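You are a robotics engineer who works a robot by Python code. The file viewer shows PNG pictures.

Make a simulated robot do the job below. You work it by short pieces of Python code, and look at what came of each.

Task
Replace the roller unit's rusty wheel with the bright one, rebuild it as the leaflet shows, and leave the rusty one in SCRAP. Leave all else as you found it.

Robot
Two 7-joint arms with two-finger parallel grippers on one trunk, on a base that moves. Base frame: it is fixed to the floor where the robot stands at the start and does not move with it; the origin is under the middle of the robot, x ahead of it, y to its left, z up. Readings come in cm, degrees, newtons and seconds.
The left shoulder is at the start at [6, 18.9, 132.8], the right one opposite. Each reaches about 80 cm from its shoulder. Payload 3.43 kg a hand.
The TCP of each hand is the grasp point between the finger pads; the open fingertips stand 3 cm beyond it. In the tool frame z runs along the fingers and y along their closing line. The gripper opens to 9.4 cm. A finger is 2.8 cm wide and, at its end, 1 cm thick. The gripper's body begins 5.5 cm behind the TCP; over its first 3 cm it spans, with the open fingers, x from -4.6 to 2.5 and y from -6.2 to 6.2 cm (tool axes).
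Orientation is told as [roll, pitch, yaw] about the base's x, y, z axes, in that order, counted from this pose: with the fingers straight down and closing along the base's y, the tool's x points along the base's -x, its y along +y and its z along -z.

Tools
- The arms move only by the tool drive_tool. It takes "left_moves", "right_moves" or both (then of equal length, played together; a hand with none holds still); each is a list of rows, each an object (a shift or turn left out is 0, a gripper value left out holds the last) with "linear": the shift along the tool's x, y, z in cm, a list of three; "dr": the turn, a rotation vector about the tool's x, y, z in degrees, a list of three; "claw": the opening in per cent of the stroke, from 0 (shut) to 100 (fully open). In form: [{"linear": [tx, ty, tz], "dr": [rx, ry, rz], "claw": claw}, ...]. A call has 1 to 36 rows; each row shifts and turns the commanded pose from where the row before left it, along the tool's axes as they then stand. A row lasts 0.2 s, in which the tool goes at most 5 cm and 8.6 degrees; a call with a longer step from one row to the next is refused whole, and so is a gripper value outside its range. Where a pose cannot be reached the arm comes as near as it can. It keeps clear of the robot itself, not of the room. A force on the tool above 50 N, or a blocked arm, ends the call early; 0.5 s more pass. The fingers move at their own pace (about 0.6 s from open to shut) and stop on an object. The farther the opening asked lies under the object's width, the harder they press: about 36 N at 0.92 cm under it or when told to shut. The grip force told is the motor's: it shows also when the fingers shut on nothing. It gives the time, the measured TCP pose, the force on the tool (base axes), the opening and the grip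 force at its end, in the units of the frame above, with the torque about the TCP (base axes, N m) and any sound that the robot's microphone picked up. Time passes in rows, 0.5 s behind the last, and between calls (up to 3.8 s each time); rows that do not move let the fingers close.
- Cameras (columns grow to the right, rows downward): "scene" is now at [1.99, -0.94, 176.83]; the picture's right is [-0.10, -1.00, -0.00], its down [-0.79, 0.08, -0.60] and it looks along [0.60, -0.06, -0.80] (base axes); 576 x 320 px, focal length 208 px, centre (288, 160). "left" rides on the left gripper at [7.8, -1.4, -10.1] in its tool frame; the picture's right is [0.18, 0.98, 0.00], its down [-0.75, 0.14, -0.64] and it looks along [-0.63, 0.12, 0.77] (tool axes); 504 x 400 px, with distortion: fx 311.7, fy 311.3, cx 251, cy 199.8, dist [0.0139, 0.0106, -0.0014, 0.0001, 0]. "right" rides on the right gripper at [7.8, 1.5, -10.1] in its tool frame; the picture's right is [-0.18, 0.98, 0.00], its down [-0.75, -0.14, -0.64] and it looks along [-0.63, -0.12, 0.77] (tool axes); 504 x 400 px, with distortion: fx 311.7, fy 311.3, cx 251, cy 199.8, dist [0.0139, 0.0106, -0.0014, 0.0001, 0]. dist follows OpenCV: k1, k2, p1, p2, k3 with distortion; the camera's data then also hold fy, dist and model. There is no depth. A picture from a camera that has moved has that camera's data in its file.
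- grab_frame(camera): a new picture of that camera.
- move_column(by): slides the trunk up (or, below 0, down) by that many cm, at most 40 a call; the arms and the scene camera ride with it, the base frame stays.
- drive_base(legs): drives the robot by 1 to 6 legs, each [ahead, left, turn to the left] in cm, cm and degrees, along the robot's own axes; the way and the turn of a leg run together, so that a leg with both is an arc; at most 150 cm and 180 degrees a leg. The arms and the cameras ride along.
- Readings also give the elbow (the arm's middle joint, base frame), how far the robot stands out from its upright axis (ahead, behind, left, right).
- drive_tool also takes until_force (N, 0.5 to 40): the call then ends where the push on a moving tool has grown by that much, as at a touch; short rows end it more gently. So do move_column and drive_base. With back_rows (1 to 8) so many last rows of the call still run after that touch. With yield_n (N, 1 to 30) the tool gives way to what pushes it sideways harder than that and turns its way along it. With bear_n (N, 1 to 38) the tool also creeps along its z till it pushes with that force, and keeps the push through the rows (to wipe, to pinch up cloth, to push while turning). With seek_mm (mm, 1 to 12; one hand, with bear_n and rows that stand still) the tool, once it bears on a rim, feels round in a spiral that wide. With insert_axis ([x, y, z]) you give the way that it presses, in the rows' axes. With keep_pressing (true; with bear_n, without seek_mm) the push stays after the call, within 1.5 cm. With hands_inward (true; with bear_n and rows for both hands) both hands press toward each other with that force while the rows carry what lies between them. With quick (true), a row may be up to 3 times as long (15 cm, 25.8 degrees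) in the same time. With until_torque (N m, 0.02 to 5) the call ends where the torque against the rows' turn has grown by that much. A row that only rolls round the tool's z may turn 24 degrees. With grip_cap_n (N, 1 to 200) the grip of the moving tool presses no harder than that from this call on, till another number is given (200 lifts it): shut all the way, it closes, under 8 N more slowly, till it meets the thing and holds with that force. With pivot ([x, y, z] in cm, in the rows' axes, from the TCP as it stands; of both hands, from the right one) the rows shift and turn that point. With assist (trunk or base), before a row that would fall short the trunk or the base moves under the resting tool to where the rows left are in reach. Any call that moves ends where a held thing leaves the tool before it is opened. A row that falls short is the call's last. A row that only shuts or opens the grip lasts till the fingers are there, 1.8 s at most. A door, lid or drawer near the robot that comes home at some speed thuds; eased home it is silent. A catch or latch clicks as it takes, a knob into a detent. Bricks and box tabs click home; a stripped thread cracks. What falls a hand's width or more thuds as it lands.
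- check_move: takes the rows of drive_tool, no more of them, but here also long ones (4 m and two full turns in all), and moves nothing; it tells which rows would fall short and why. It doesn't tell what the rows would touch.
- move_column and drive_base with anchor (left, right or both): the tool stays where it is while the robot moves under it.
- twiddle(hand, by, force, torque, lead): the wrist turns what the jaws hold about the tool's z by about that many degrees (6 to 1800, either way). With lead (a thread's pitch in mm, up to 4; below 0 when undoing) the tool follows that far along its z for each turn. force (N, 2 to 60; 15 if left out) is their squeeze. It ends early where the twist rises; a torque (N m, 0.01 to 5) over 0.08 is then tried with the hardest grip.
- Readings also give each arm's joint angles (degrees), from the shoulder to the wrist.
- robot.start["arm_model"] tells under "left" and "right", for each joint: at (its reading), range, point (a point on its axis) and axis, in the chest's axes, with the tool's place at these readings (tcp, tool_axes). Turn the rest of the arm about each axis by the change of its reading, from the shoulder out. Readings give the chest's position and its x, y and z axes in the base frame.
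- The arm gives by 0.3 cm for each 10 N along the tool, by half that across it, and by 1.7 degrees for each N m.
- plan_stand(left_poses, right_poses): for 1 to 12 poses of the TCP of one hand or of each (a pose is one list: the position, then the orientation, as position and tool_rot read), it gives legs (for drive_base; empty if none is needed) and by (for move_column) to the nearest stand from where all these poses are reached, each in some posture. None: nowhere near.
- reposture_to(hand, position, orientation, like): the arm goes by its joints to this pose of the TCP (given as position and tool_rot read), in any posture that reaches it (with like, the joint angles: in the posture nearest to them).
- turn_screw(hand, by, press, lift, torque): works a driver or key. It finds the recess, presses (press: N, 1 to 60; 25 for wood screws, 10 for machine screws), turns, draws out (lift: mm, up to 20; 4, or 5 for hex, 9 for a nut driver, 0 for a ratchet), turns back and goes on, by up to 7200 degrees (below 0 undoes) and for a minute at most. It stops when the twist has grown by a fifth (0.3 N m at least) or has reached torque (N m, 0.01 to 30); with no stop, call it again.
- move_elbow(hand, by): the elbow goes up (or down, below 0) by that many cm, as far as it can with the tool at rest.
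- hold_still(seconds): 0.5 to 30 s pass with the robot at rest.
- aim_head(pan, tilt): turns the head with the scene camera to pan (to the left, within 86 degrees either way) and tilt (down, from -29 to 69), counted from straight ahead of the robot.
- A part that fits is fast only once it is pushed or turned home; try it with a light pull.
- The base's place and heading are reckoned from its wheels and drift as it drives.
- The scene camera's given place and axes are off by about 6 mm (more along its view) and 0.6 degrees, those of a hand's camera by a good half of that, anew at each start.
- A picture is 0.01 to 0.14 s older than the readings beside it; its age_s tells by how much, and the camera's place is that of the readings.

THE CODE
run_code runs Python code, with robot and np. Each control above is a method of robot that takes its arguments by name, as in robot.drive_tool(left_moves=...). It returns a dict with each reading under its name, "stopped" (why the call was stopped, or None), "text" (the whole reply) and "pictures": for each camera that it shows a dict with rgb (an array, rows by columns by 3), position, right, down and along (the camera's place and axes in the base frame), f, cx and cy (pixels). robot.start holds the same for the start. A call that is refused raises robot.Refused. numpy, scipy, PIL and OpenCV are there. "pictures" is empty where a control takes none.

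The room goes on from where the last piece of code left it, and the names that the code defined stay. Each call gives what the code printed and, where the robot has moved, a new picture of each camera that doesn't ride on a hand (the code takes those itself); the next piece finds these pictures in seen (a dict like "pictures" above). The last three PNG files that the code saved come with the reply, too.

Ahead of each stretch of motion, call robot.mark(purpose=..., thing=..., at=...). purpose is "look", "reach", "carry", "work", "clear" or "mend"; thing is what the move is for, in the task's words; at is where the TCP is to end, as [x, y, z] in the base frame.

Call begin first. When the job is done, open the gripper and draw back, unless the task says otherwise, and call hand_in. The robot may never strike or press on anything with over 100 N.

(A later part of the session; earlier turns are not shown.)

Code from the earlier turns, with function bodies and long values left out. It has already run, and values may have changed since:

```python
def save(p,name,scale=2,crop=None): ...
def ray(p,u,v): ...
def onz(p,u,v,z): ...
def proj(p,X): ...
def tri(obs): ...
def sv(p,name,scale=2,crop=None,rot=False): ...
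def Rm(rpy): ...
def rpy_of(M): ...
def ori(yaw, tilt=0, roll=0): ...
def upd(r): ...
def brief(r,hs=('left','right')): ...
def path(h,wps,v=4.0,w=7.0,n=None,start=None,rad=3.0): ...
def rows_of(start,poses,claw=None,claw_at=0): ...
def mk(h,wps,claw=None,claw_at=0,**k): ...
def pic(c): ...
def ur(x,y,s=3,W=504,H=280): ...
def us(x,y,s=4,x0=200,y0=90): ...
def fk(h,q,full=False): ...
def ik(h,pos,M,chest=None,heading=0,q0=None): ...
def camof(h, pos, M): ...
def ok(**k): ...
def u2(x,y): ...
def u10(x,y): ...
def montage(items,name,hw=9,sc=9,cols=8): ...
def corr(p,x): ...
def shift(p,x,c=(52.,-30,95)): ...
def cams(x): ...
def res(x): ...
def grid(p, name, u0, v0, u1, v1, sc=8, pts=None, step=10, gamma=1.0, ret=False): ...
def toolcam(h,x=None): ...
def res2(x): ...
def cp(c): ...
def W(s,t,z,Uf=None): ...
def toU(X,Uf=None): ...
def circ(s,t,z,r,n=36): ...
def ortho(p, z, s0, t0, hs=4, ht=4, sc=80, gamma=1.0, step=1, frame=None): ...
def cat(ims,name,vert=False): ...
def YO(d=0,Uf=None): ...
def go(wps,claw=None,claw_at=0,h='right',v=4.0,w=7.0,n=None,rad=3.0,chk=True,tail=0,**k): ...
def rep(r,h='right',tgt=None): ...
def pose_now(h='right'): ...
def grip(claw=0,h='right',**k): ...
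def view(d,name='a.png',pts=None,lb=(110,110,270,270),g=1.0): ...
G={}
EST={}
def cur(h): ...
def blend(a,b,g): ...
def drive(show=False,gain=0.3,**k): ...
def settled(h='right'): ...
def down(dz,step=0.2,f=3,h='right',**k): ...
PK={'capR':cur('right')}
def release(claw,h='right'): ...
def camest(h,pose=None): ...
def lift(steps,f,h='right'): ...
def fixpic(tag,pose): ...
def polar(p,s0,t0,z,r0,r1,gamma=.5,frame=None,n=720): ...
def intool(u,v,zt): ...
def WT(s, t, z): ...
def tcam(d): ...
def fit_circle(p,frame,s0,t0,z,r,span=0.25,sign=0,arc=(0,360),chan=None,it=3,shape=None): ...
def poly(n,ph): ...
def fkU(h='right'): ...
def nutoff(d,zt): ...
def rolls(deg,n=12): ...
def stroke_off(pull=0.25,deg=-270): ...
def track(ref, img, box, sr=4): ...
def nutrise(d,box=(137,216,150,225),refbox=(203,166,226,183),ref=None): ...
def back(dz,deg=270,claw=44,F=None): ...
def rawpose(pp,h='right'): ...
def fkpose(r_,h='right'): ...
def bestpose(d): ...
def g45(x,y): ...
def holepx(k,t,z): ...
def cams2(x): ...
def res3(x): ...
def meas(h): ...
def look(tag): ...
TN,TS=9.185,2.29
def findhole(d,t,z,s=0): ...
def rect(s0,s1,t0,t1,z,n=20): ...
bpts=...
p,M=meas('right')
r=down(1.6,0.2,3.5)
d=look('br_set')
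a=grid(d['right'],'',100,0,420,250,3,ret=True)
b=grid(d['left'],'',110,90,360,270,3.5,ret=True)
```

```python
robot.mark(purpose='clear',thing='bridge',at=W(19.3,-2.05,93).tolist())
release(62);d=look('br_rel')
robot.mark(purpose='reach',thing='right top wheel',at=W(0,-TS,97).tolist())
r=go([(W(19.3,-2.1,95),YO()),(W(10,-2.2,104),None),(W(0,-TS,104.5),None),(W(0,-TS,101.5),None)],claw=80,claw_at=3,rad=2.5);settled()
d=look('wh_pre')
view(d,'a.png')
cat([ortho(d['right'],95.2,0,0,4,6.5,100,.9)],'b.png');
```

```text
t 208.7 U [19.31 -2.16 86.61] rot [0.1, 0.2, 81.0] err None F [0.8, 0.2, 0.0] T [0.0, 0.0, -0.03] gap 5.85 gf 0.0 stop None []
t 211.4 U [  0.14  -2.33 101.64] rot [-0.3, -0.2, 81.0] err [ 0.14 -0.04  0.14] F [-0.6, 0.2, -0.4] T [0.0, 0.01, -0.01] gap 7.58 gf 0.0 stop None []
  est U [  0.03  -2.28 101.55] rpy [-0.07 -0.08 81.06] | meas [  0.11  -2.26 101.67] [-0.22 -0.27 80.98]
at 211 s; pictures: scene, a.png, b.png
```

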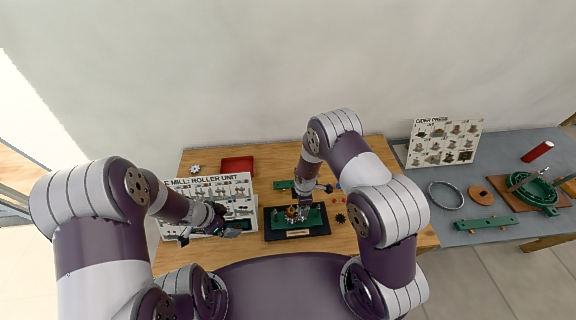

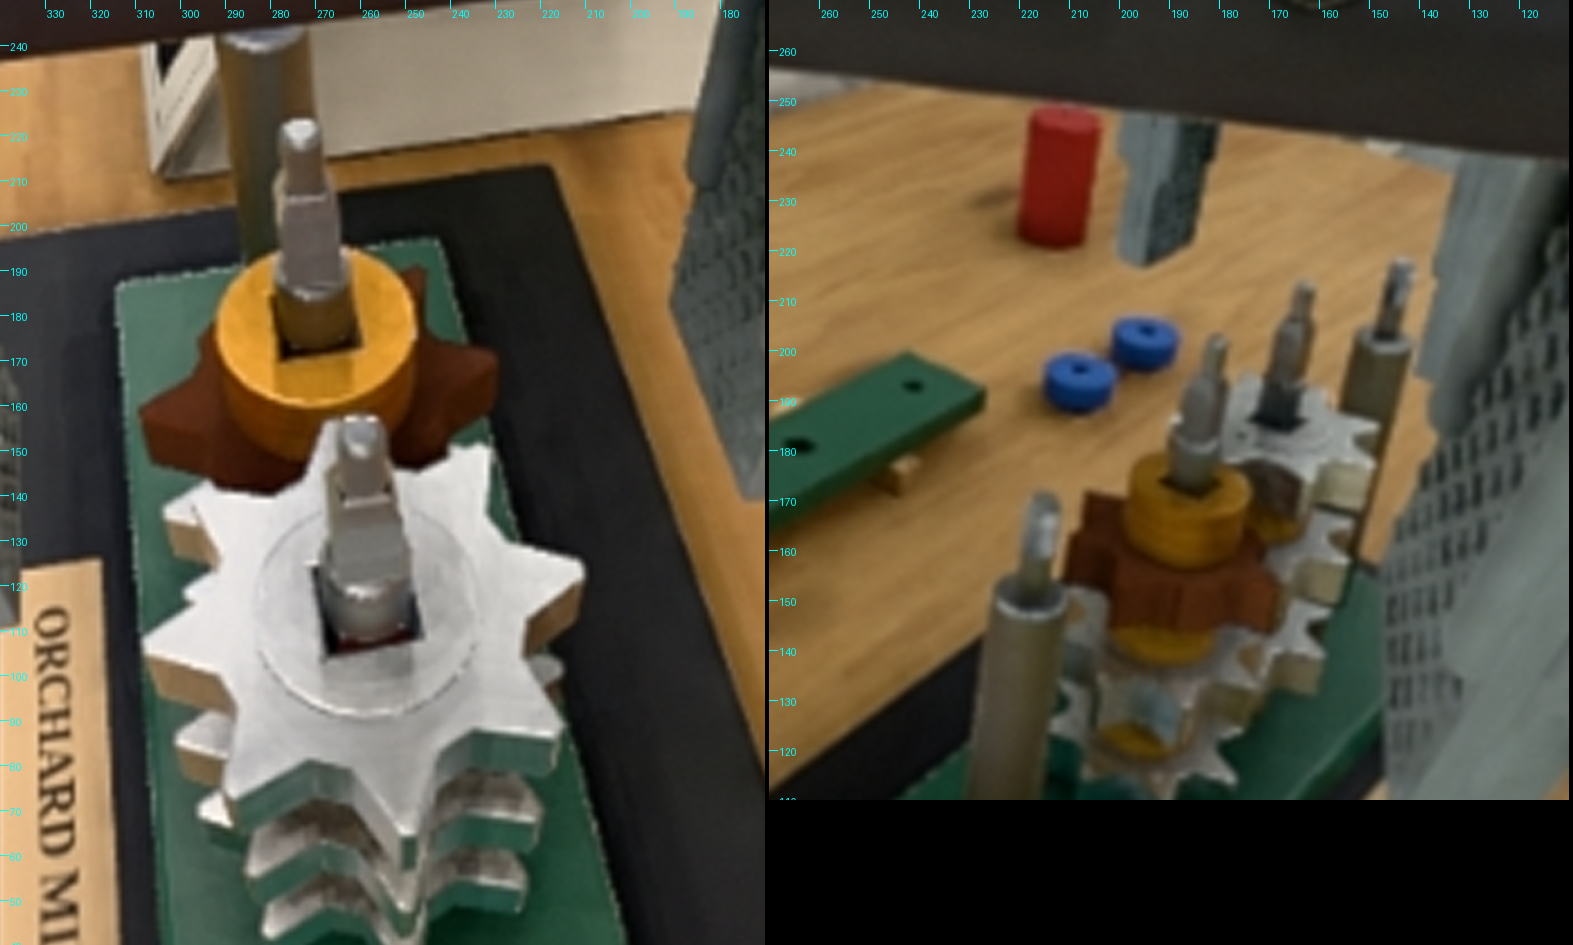

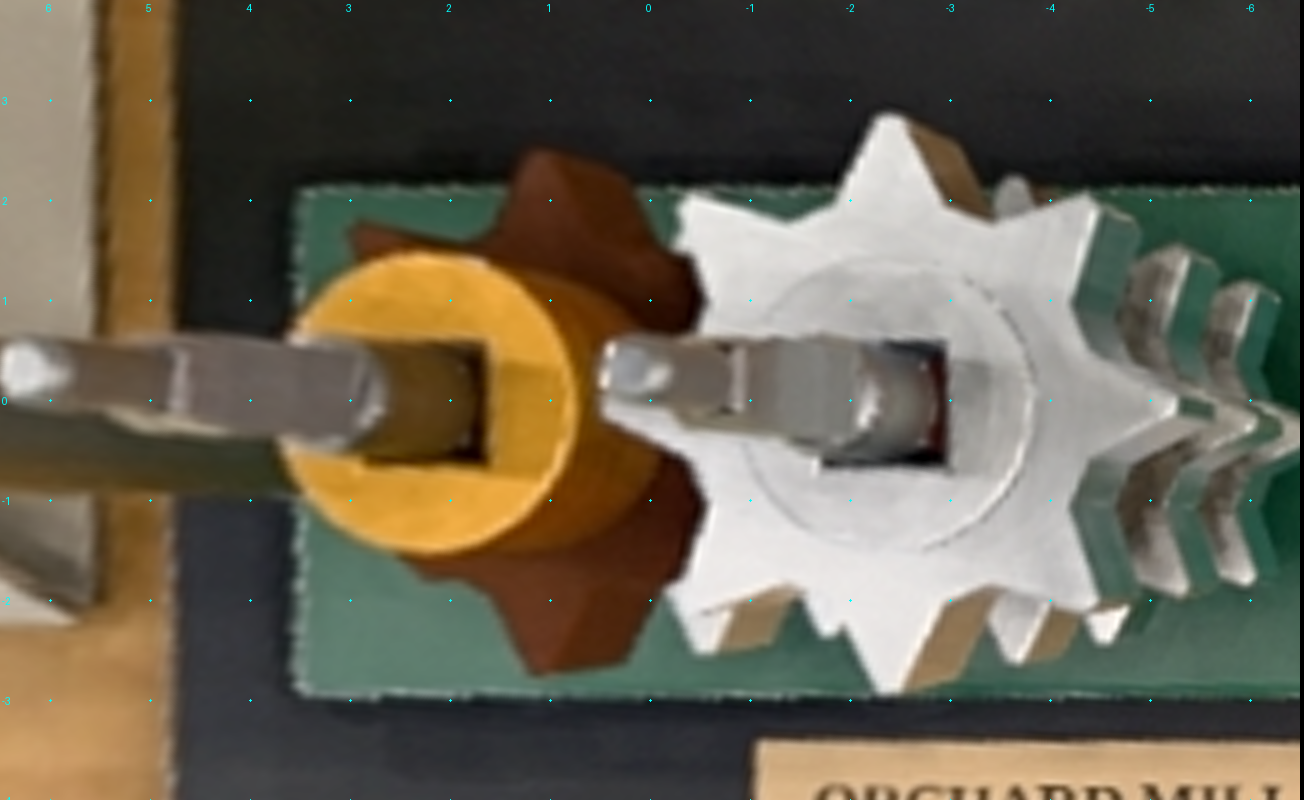

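```python
def star(s,t,z,ph=0,r=2.9): 
    a=np.radians(ph+45*np.arange(8));return W(s+r*np.cos(a),t+r*np.sin(a),z)
def sq(s,t,z,h=.625,ph=0):
    a=np.radians(ph+45+90*np.arange(4));return W(s+h*1.414*np.cos(a),t+h*1.414*np.sin(a),z)
wpts=np.vstack([star(0,-TS,95.0),star(0,-TS,93.6),sq(0,-TS,95.1),sq(0,TS,95.1),circ(0,TS,95.1,1.5),circ(0,TS,93.5,1.5)]+[circ(0,t,99.28,.27,12) for t in(TS,-TS)])
EST['right']=blend(cur('right'),meas('right'),.7)
r=go([(W(0,-TS,99.5),YO(-22.5)),(W(0,-TS,96.87),None)],v=1.5,w=7.5,rad=1);settled()
d=look('wh_pre2');view(d,'a.png',pts=wpts)
```

```text
t 213.0 U [-0.09 -2.19 96.97] rot [0.3, 0.0, 58.8] err [-0.09  0.1   0.1 ] F [-0.1, -0.4, -0.4] T [0.0, -0.02, 0.03] gap 7.58 gf 0.2 stop None []
  est U [-0.02 -2.28 96.89] rpy [ 0.06  0.   58.67] | meas [-0.06 -2.25 96.93] [ 0.21  0.   58.85]
at 213 s; pictures: scene, a.png
```

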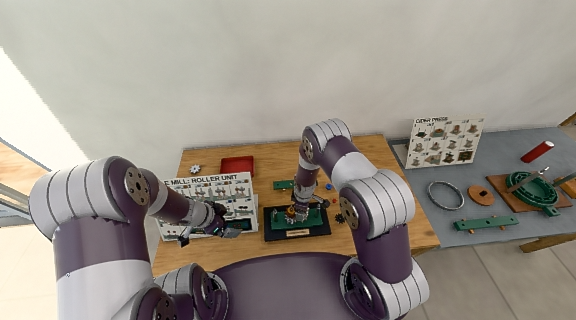

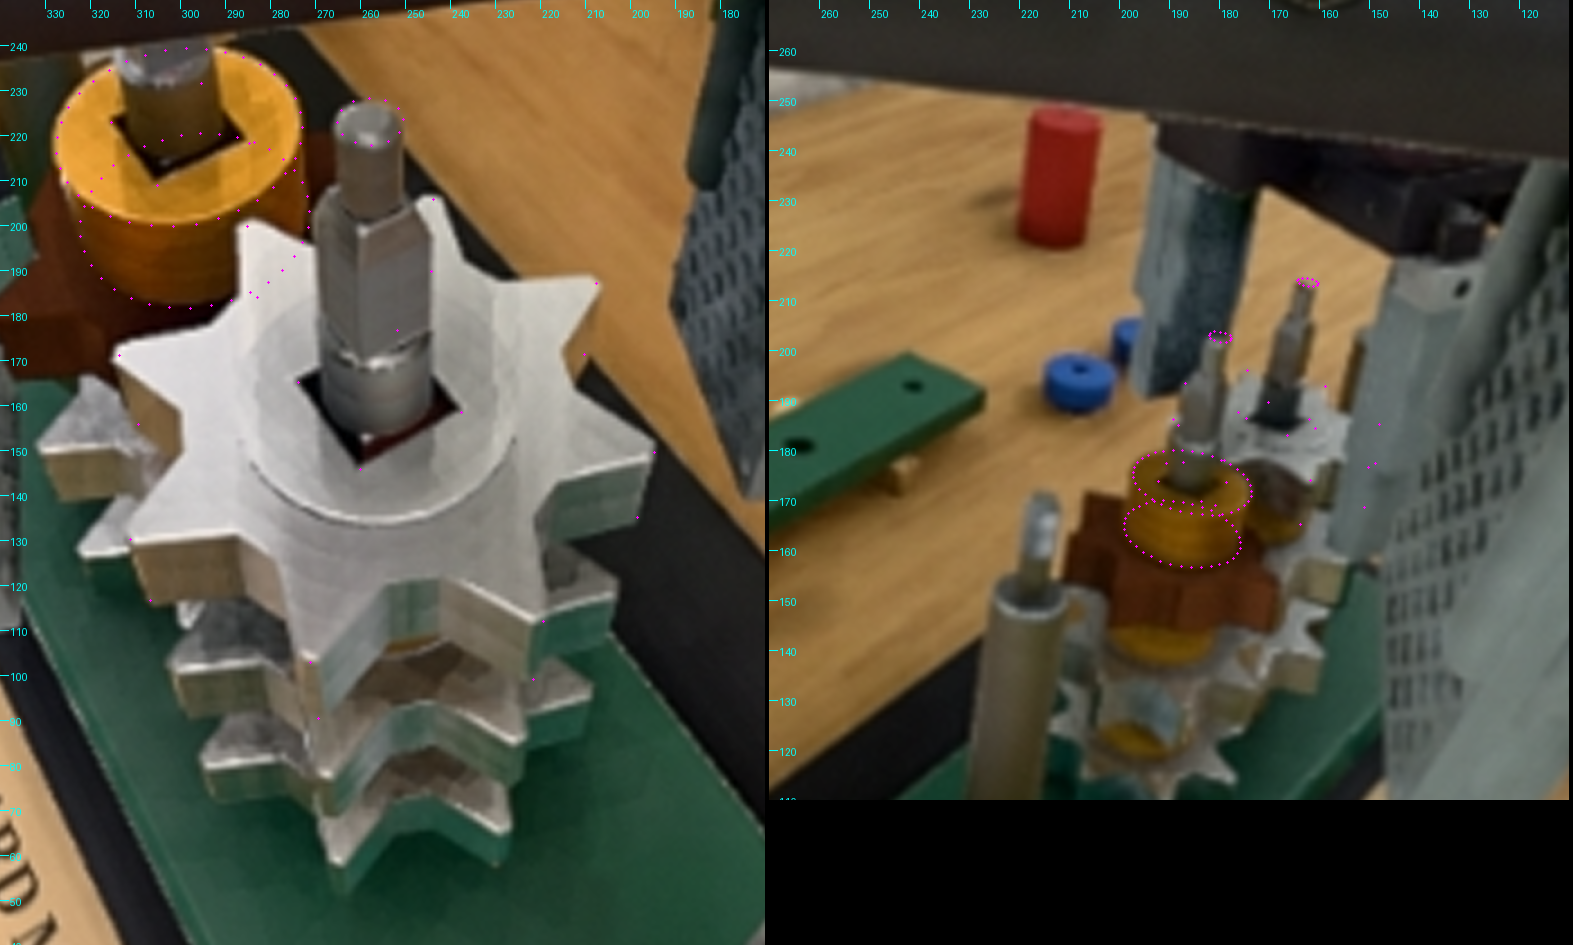

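```python
r=grip(0);G['wh']=meas('right');settled();d=look('wh_grip')
assert 5<r['right_finger_gap']<5.8
robot.mark(purpose='carry',thing='right top wheel',at=W(8,-32,85.5).tolist())
r=lift([.25]*2+[.5]*12,12);settled();assert not r['stopped']
d=look('wh_up');view(d,'a.png')
r=go([(W(3,-15,104),YO(-22.5)),(W(8,-32,95),None),(W(8,-32,86.2),None)]);settled()
r=down(1.6,0.2,3);PK['wh']=cur('right');d=look('wh_set')
assert r['stopped']
robot.mark(purpose='clear',thing='right top wheel',at=W(8,-32,92).tolist())
release(74);d=look('wh_rel');view(d,'b.png')
```

```text
t 214.0 U [-0.07 -2.22 97.  ] rot [0.4, 0.1, 58.8] err None F [-0.1, -1.6, 0.5] T [-0.01, -0.02, 0.0] gap 5.38 gf 36.2 stop None []
  est U [-0.02 -2.28 96.91] rpy [ 0.13  0.03 58.72] | meas [-0.01 -2.27 96.96] [ 0.3   0.09 58.84]
t 217.2 U [ -0.04  -2.33 103.16] rot [0.4, 0.1, 58.8] err None F [0.0, 1.0, -2.1] T [-0.04, -0.01, 0.01] gap 5.38 gf 35.6 stop None []
  est U [ -0.03  -2.29 103.35] rpy [ 0.2   0.06 58.76] | meas [ -0.07  -2.33 103.21] [ 0.34  0.12 58.86]
t 221.0 U [  7.83 -32.19  86.24] rot [0.0, -0.2, 58.3] err [-0.17 -0.19  0.04] F [-0.3, 0.2, -1.3] T [-0.02, -0.03, -0.02] gap 5.38 gf 35.8 stop None []
  est U [  7.95 -32.04  86.2 ] rpy [ 0.02 -0.05 58.55] | meas [  7.83 -32.15  86.19] [ 0.06 -0.18 58.42]
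t 222.6 U [  7.91 -31.95  85.4 ] rot [0.1, -0.3, 58.3] err None F [-0.1, 0.1, -1.2] T [0.05, 0.02, 0.01] gap 5.38 gf 36.0 stop stopped in row 6 (right hand): the force on the tool changed by as much as was asked; the commanded pose now lies on the row's line, as far along as the tool got ["stopped in row 6 (right hand): the force on the tool changed by as much as was asked; the commanded pose now lies on the row's line, as far along as the tool got"]
  est U [  7.89 -32.    85.37] rpy [ 0.02 -0.29 58.38] | meas [  7.89 -32.    85.37] [ 0.02 -0.29 58.38]
t 223.2 U [  7.9  -32.01  85.41] rot [0.2, -0.2, 58.3] err None F [0.4, -0.2, 0.1] T [0.01, 0.01, 0.0] gap 6.97 gf 0.0 stop None []
at 223 s; pictures: scene, a.png, b.png
```

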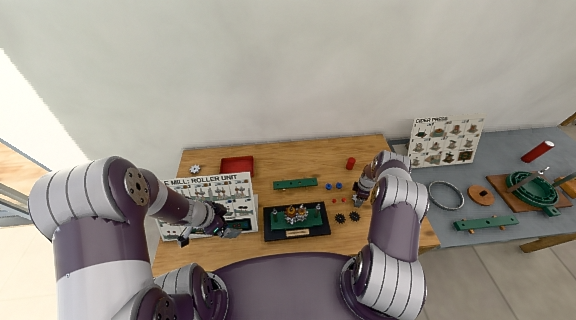

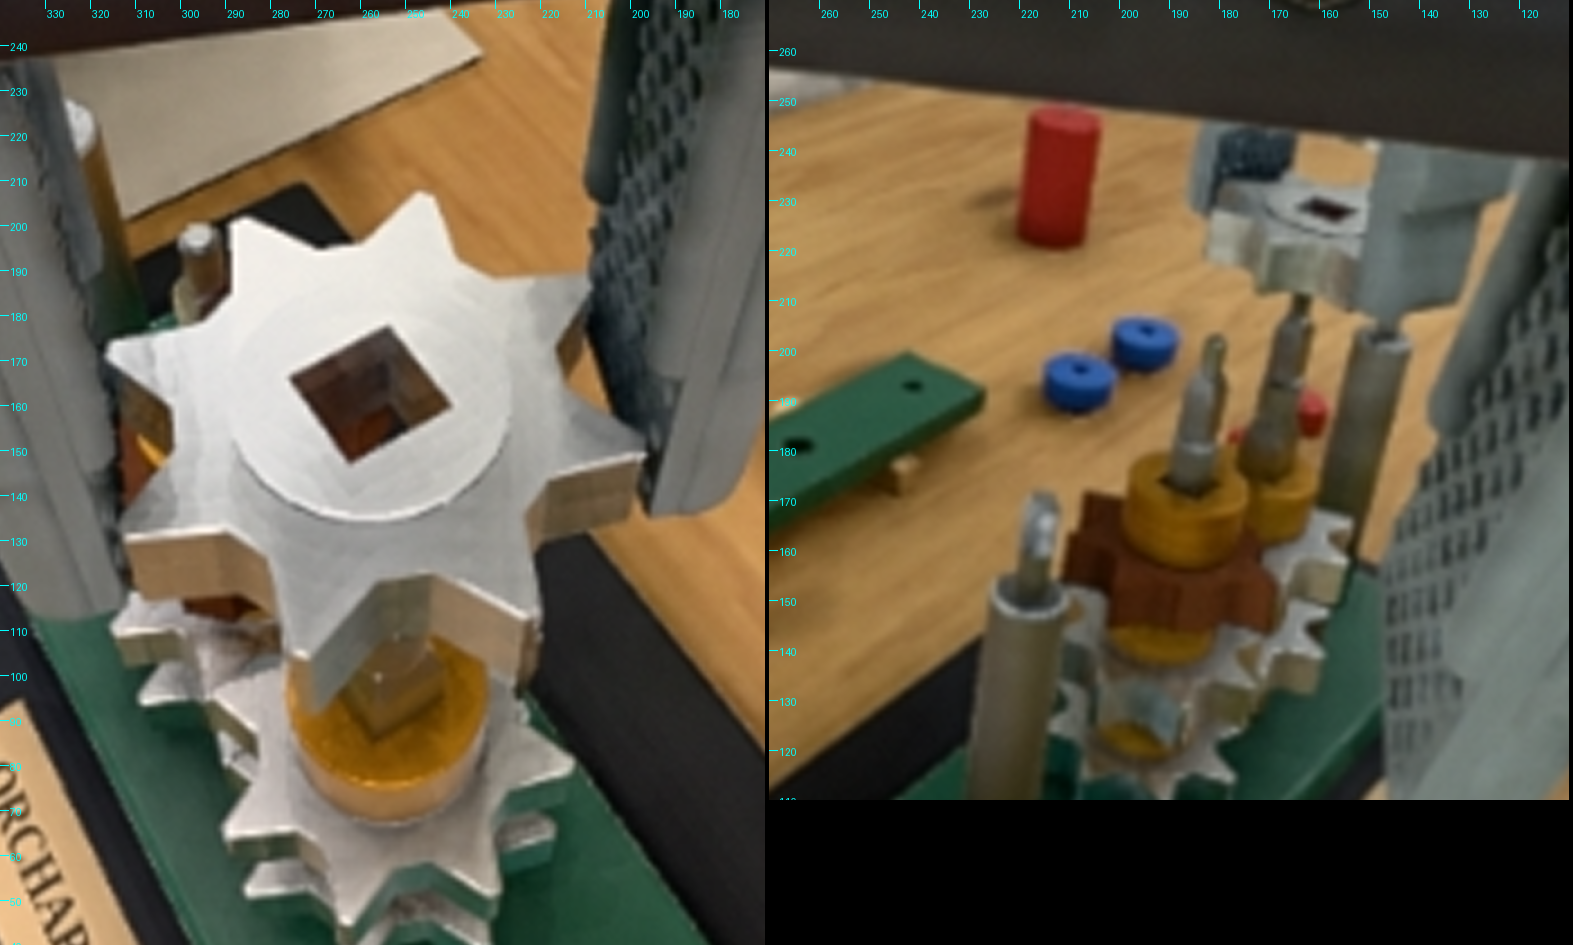

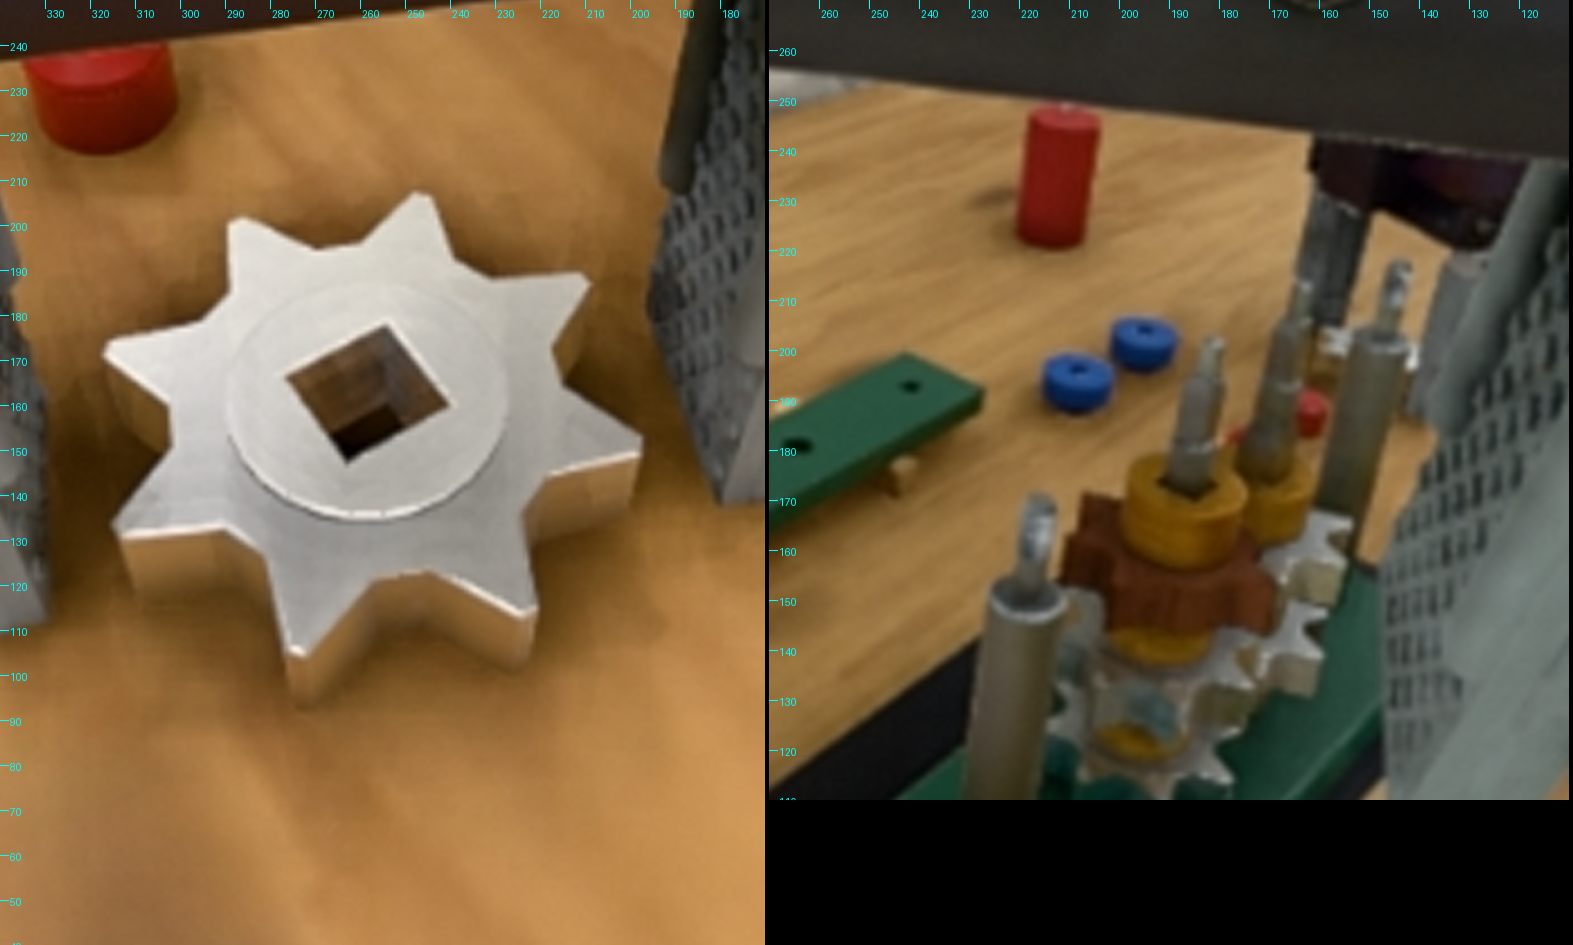

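```python
robot.mark(purpose='reach',thing='spacer on the rusty wheel',at=W(0,TS,96.9).tolist())
r=go([(W(8,-32,94),YO(-22.5)),(W(4,-16,105),YO(-10)),(W(0,TS,105),YO()),(W(0,TS,100.5),None)],claw=48,claw_at=4,rad=2.5);settled()
d=look('sp_pre');view(d,'a.png',pts=wpts[16:])
cat([ortho(d['right'],93.45,0,TS,4,4.5,100,.7)],'b.png');
```

```text
t 227.3 U [ -0.08   2.45 100.43] rot [0.1, -0.1, 81.1] err [-0.08  0.16 -0.07] F [-0.4, -0.1, 0.2] T [0.0, -0.02, 0.01] gap 4.47 gf 0.0 stop None []
  est U [ -0.05   2.32 100.45] rpy [ 0.03 -0.01 81.11] | meas [ -0.17   2.39 100.32] [ 0.09 -0.04 81.12]
at 227 s; pictures: scene, a.png, b.png
```

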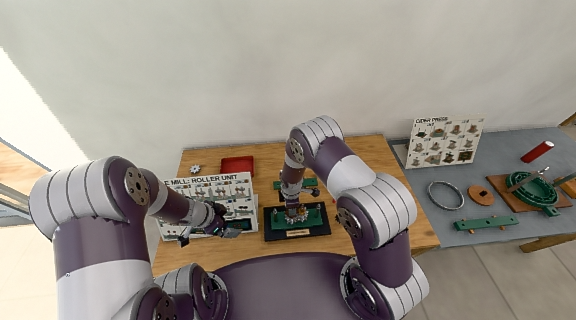

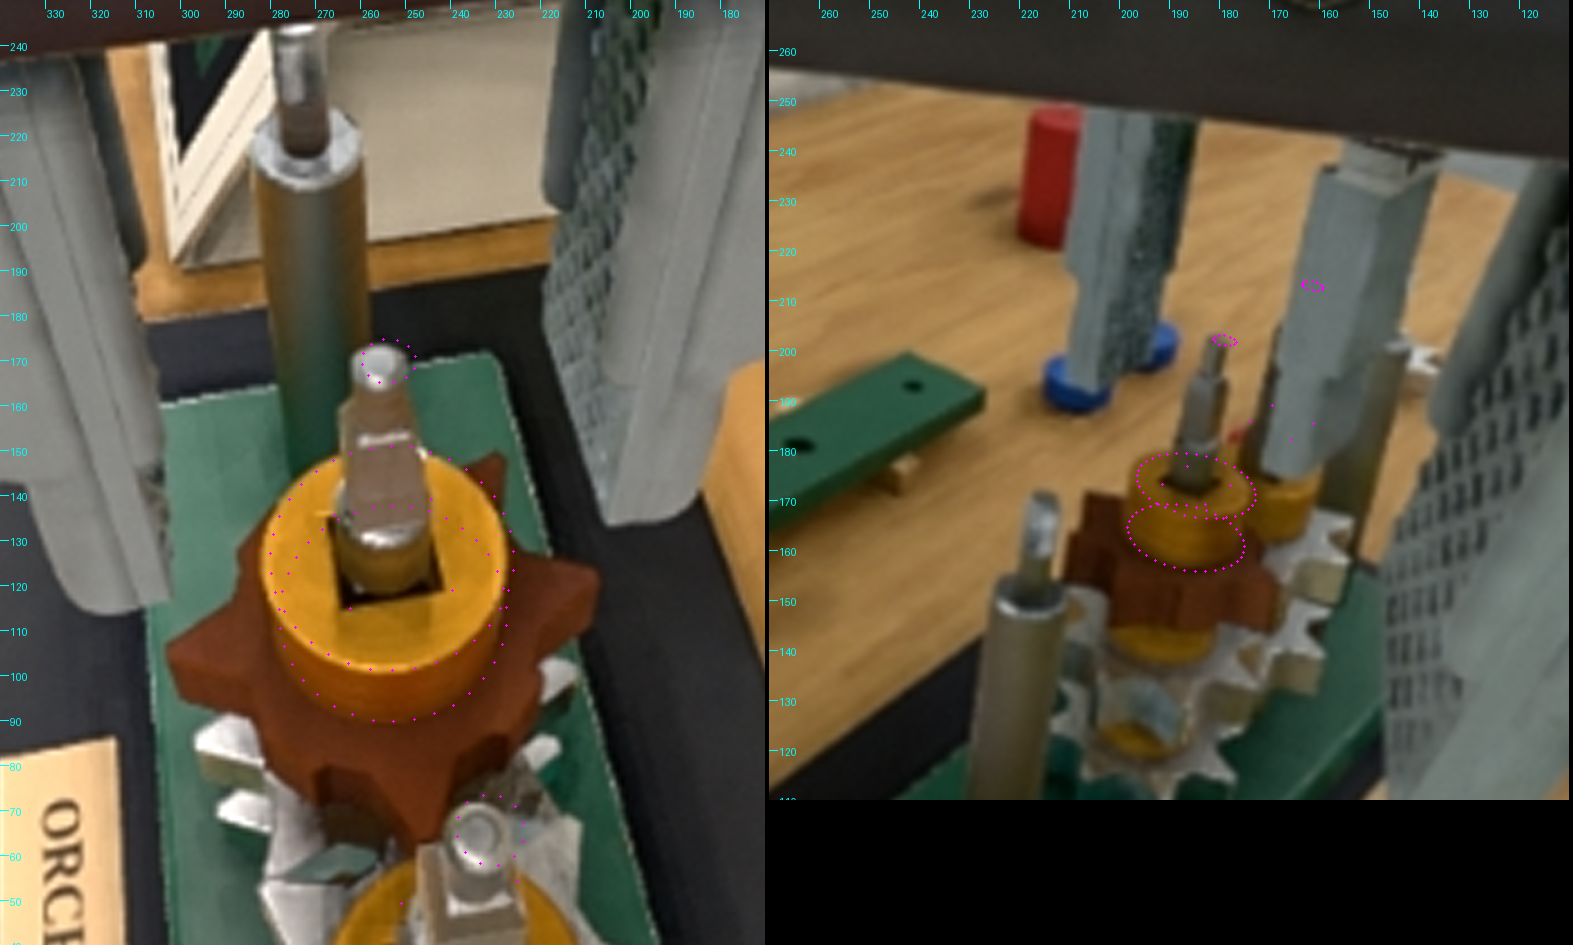

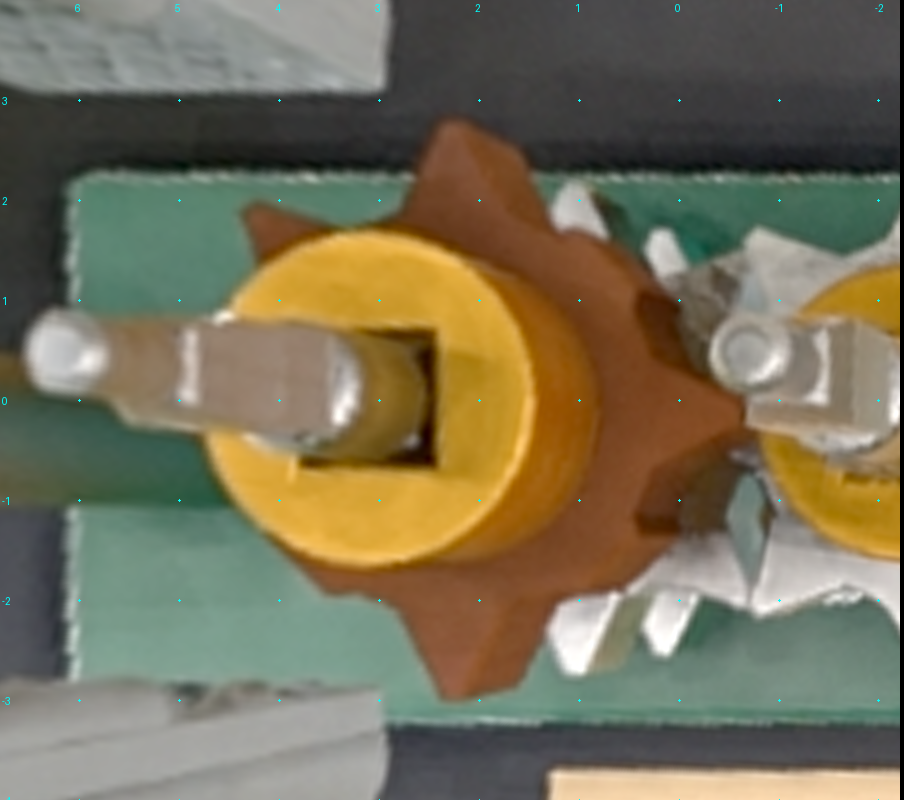

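```python
r=go([(W(0,TS,96.9),YO())],v=1.5)
r=grip(0);G['sp']=meas('right');settled();d=look('sp_grip')
assert 2.6<r['right_finger_gap']<3.2
robot.mark(purpose='carry',thing='spacer',at=W(-1,-34.5,85.5).tolist())
r=lift([.25]*2+[.5]*13,12);settled();assert not r['stopped']
d=look('sp_up');view(d,'a.png')
r=go([(W(-.5,-16,104.3),YO()),(W(-1,-34.5,95),None),(W(-1,-34.5,86.1),None)]);settled()
r=down(1.6,0.2,3);PK['sp']=cur('right');d=look('sp_set')
assert r['stopped']
robot.mark(purpose='clear',thing='spacer',at=W(-1,-34.5,92).tolist())
release(48);d=look('sp_rel');view(d,'b.png')
```

```text
t 228.8 U [-0.06  2.29 96.74] rot [0.1, -0.1, 81.1] err [-0.06 -0.   -0.16] F [-0.4, 0.3, -0.1] T [-0.01, -0.01, 0.01] gap 4.47 gf 0.0 stop None []
t 229.3 U [-0.06  2.29 96.75] rot [-0.3, 0.1, 81.1] err None F [1.3, -0.7, 0.6] T [-0.04, 0.02, 0.0] gap 2.89 gf 36.0 stop None []
  est U [-0.02  2.27 96.82] rpy [-0.08  0.03 81.1 ] | meas [-0.04  2.26 96.76] [-0.31  0.14 81.11]
t 232.7 U [ -0.11   2.4  103.91] rot [-0.3, 0.0, 81.1] err None F [0.4, 0.1, -0.3] T [0.0, 0.02, 0.01] gap 2.89 gf 35.9 stop None []
  est U [ -0.04   2.29 103.84] rpy [-0.16  0.05 81.12] | meas [ -0.1    2.36 103.88] [-0.34  0.11 81.15]
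t 236.4 U [ -0.88 -34.71  86.27] rot [0.1, 0.0, 81.2] err [ 0.12 -0.21  0.17] F [0.2, -0.5, -1.0] T [-0.03, 0.0, -0.02] gap 2.89 gf 36.0 stop None []
  est U [ -0.99 -34.57  86.13] rpy [ 0.03  0.01 81.16] | meas [ -0.97 -34.74  86.19] [ 0.1   0.03 81.29]
t 238.2 U [ -0.97 -34.44  85.19] rot [0.1, 0.0, 81.2] err None F [-0.5, -0.4, 0.4] T [-0.03, 0.04, 0.02] gap 2.89 gf 36.3 stop stopped in row 7 (right hand): the force on the tool changed by as much as was asked; the commanded pose now lies on the row's line, as far along as the tool got ["stopped in row 7 (right hand): the force on the tool changed by as much as was asked; the commanded pose now lies on the row's line, as far along as the tool got"]
  est U [ -1.   -34.46  85.24] rpy [ 0.06  0.01 81.22] | meas [ -1.   -34.46  85.24] [ 0.06  0.01 81.22]
t 238.8 U [ -0.97 -34.49  85.17] rot [0.2, 0.0, 81.2] err None F [0.3, -0.7, -0.4] T [-0.01, -0.02, 0.03] gap 4.46 gf 0.1 stop None []
at 239 s; pictures: scene, a.png, b.png
```

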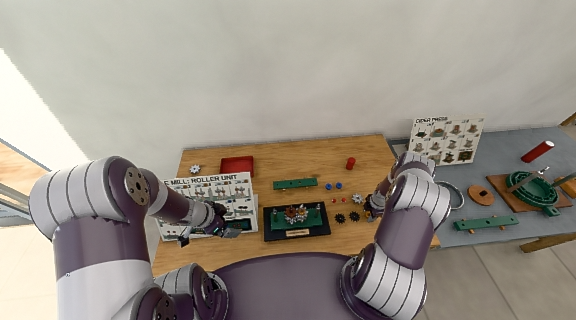

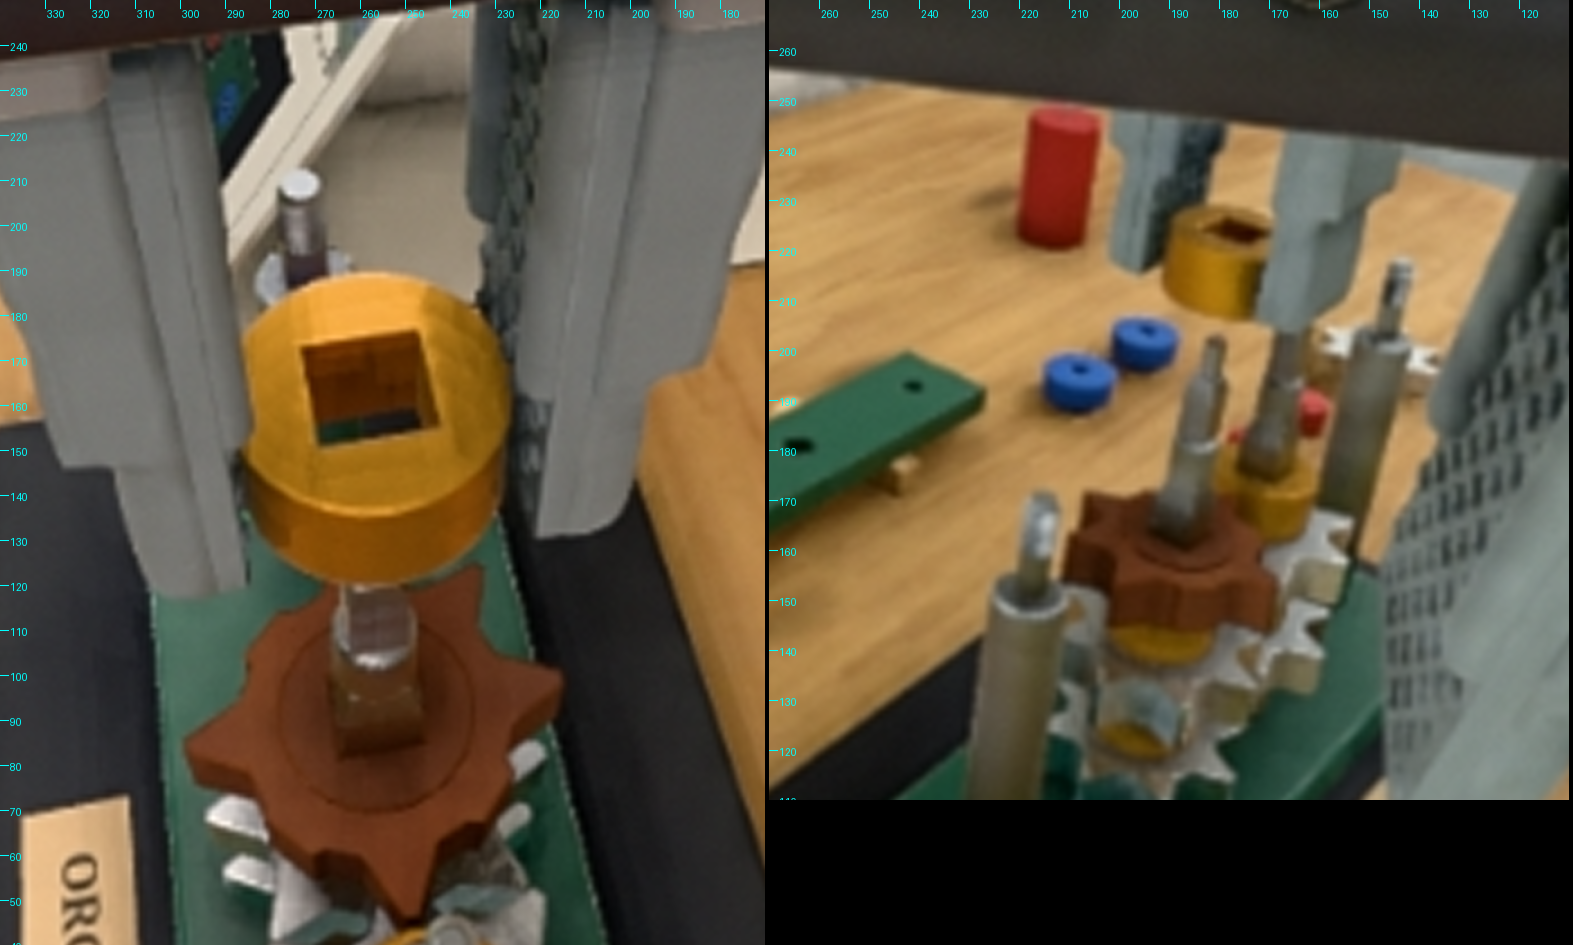

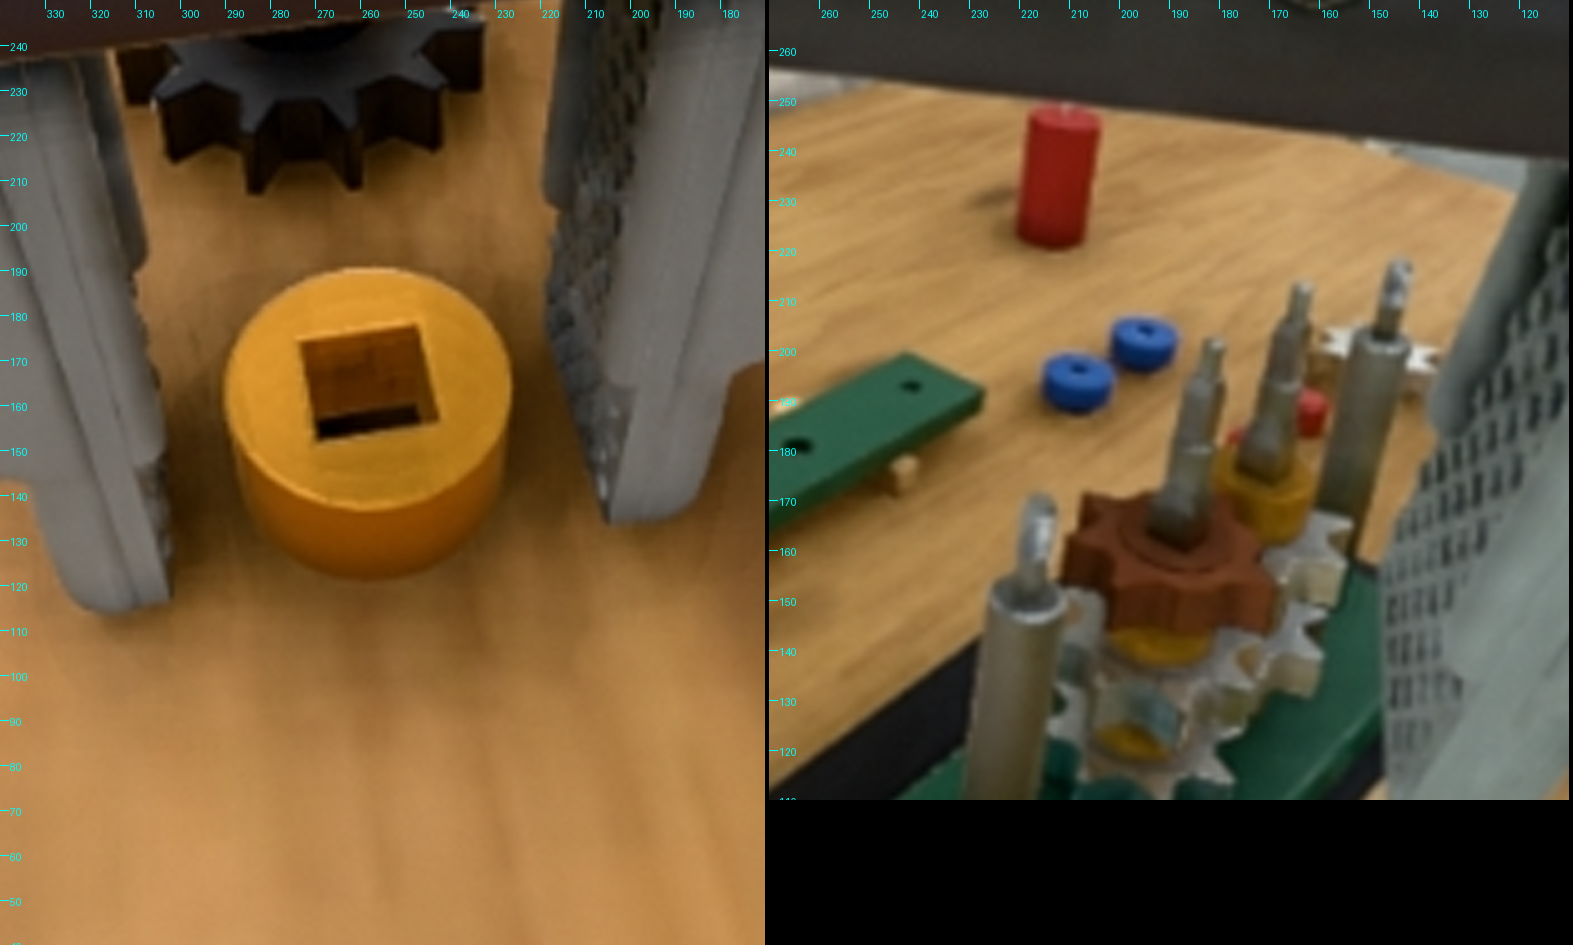

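```python
robot.mark(purpose='reach',thing='rusty wheel',at=W(0,TS,95.25).tolist())
r=go([(W(-1,-34.5,94),YO()),(W(-.5,-17,105),None),(W(0,TS,105),None),(W(0,TS,99.5),None)],claw=78,claw_at=4,rad=2.5);settled()
d=look('ru_pre')
rpts=np.vstack([star(0,TS,93.4),sq(0,TS,93.5),circ(0,-TS,93.5,1.5)]+[circ(0,t,99.28,.27,12) for t in(TS,-TS)])
view(d,'a.png',pts=rpts)
```

```text
t 243.1 U [ 0.16  2.33 99.44] rot [-0.1, 0.3, 81.2] err [ 0.16  0.04 -0.06] F [0.2, -0.8, 0.6] T [-0.02, -0.01, 0.01] gap 7.38 gf 0.0 stop None []
  est U [ 0.05  2.31 99.47] rpy [-0.04  0.08 81.12] | meas [ 0.17  2.35 99.38] [-0.14  0.27 81.17]
at 243 s; pictures: scene, a.png
```

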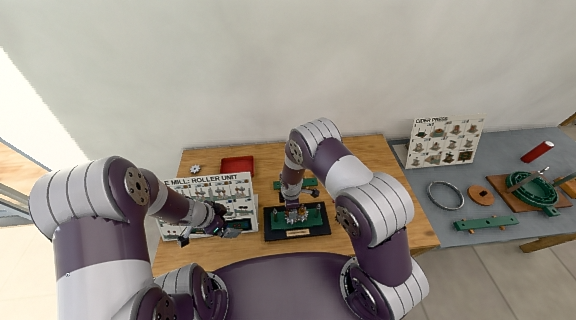

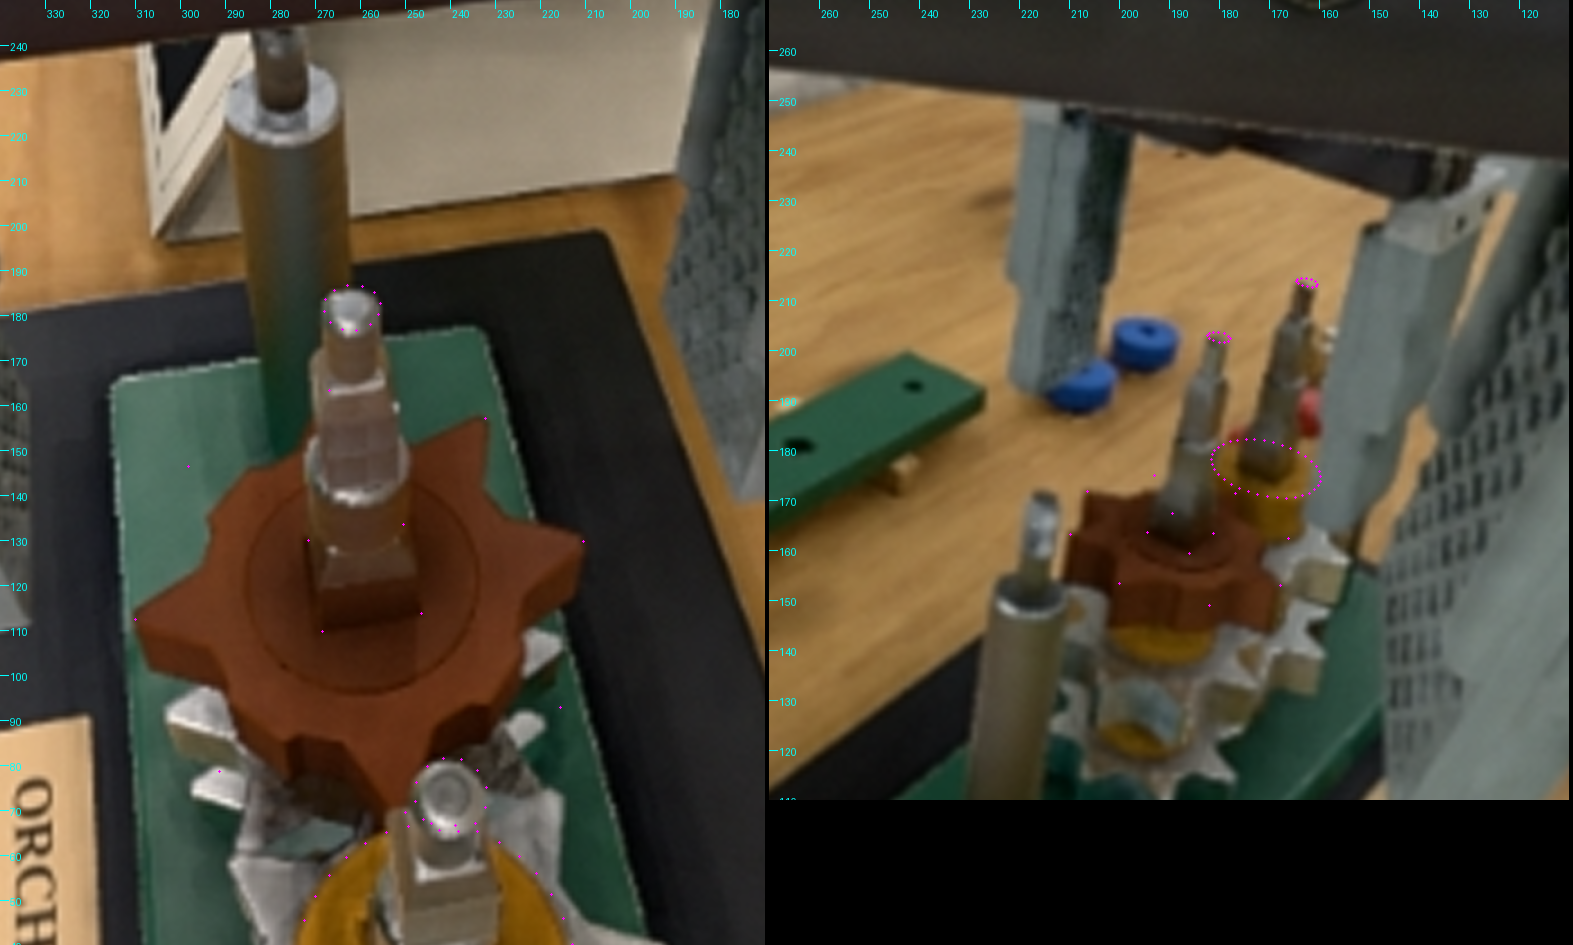

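```python
EST['right']=blend(cur('right'),meas('right'),.8)
r=go([(W(0,TS,95.25),YO())],v=1.8)
r=grip(0);G['ru']=meas('right');settled();d=look('ru_grip');view(d,'a.png')
assert 5<r['right_finger_gap']<6.2
robot.mark(purpose='carry',thing='rusty wheel',at=W(0,TS,104).tolist())
r=lift([.25]*2+[.5]*16,14);settled()
d=look('ru_up');view(d,'b.png')
```

```text
t 244.5 U [-0.06  2.37 95.19] rot [0.1, -0.1, 81.3] err [-0.06  0.08 -0.06] F [0.6, 0.1, 0.5] T [0.0, 0.0, 0.0] gap 7.38 gf 0.1 stop None []
t 245.6 U [-0.01  2.42 95.21] rot [0.2, 0.0, 81.3] err None F [0.0, -0.3, -0.1] T [0.0, 0.05, 0.05] gap 5.74 gf 36.0 stop None []
  est U [-0.04  2.32 95.19] rpy [ 0.06 -0.03 81.18] | meas [-0.07  2.35 95.15] [ 0.16 -0.03 81.26]
t 249.9 U [ -0.13   2.22 103.85] rot [0.3, 0.1, 81.2] err None F [0.3, 0.7, -2.0] T [-0.01, -0.01, -0.02] gap 5.74 gf 36.7 stop None []
  est U [ -0.06   2.28 103.7 ] rpy [ 0.11  0.   81.18] | meas [ -0.1    2.2  103.72] [ 0.23  0.07 81.2 ]
at 250 s; pictures: scene, a.png, b.png
```

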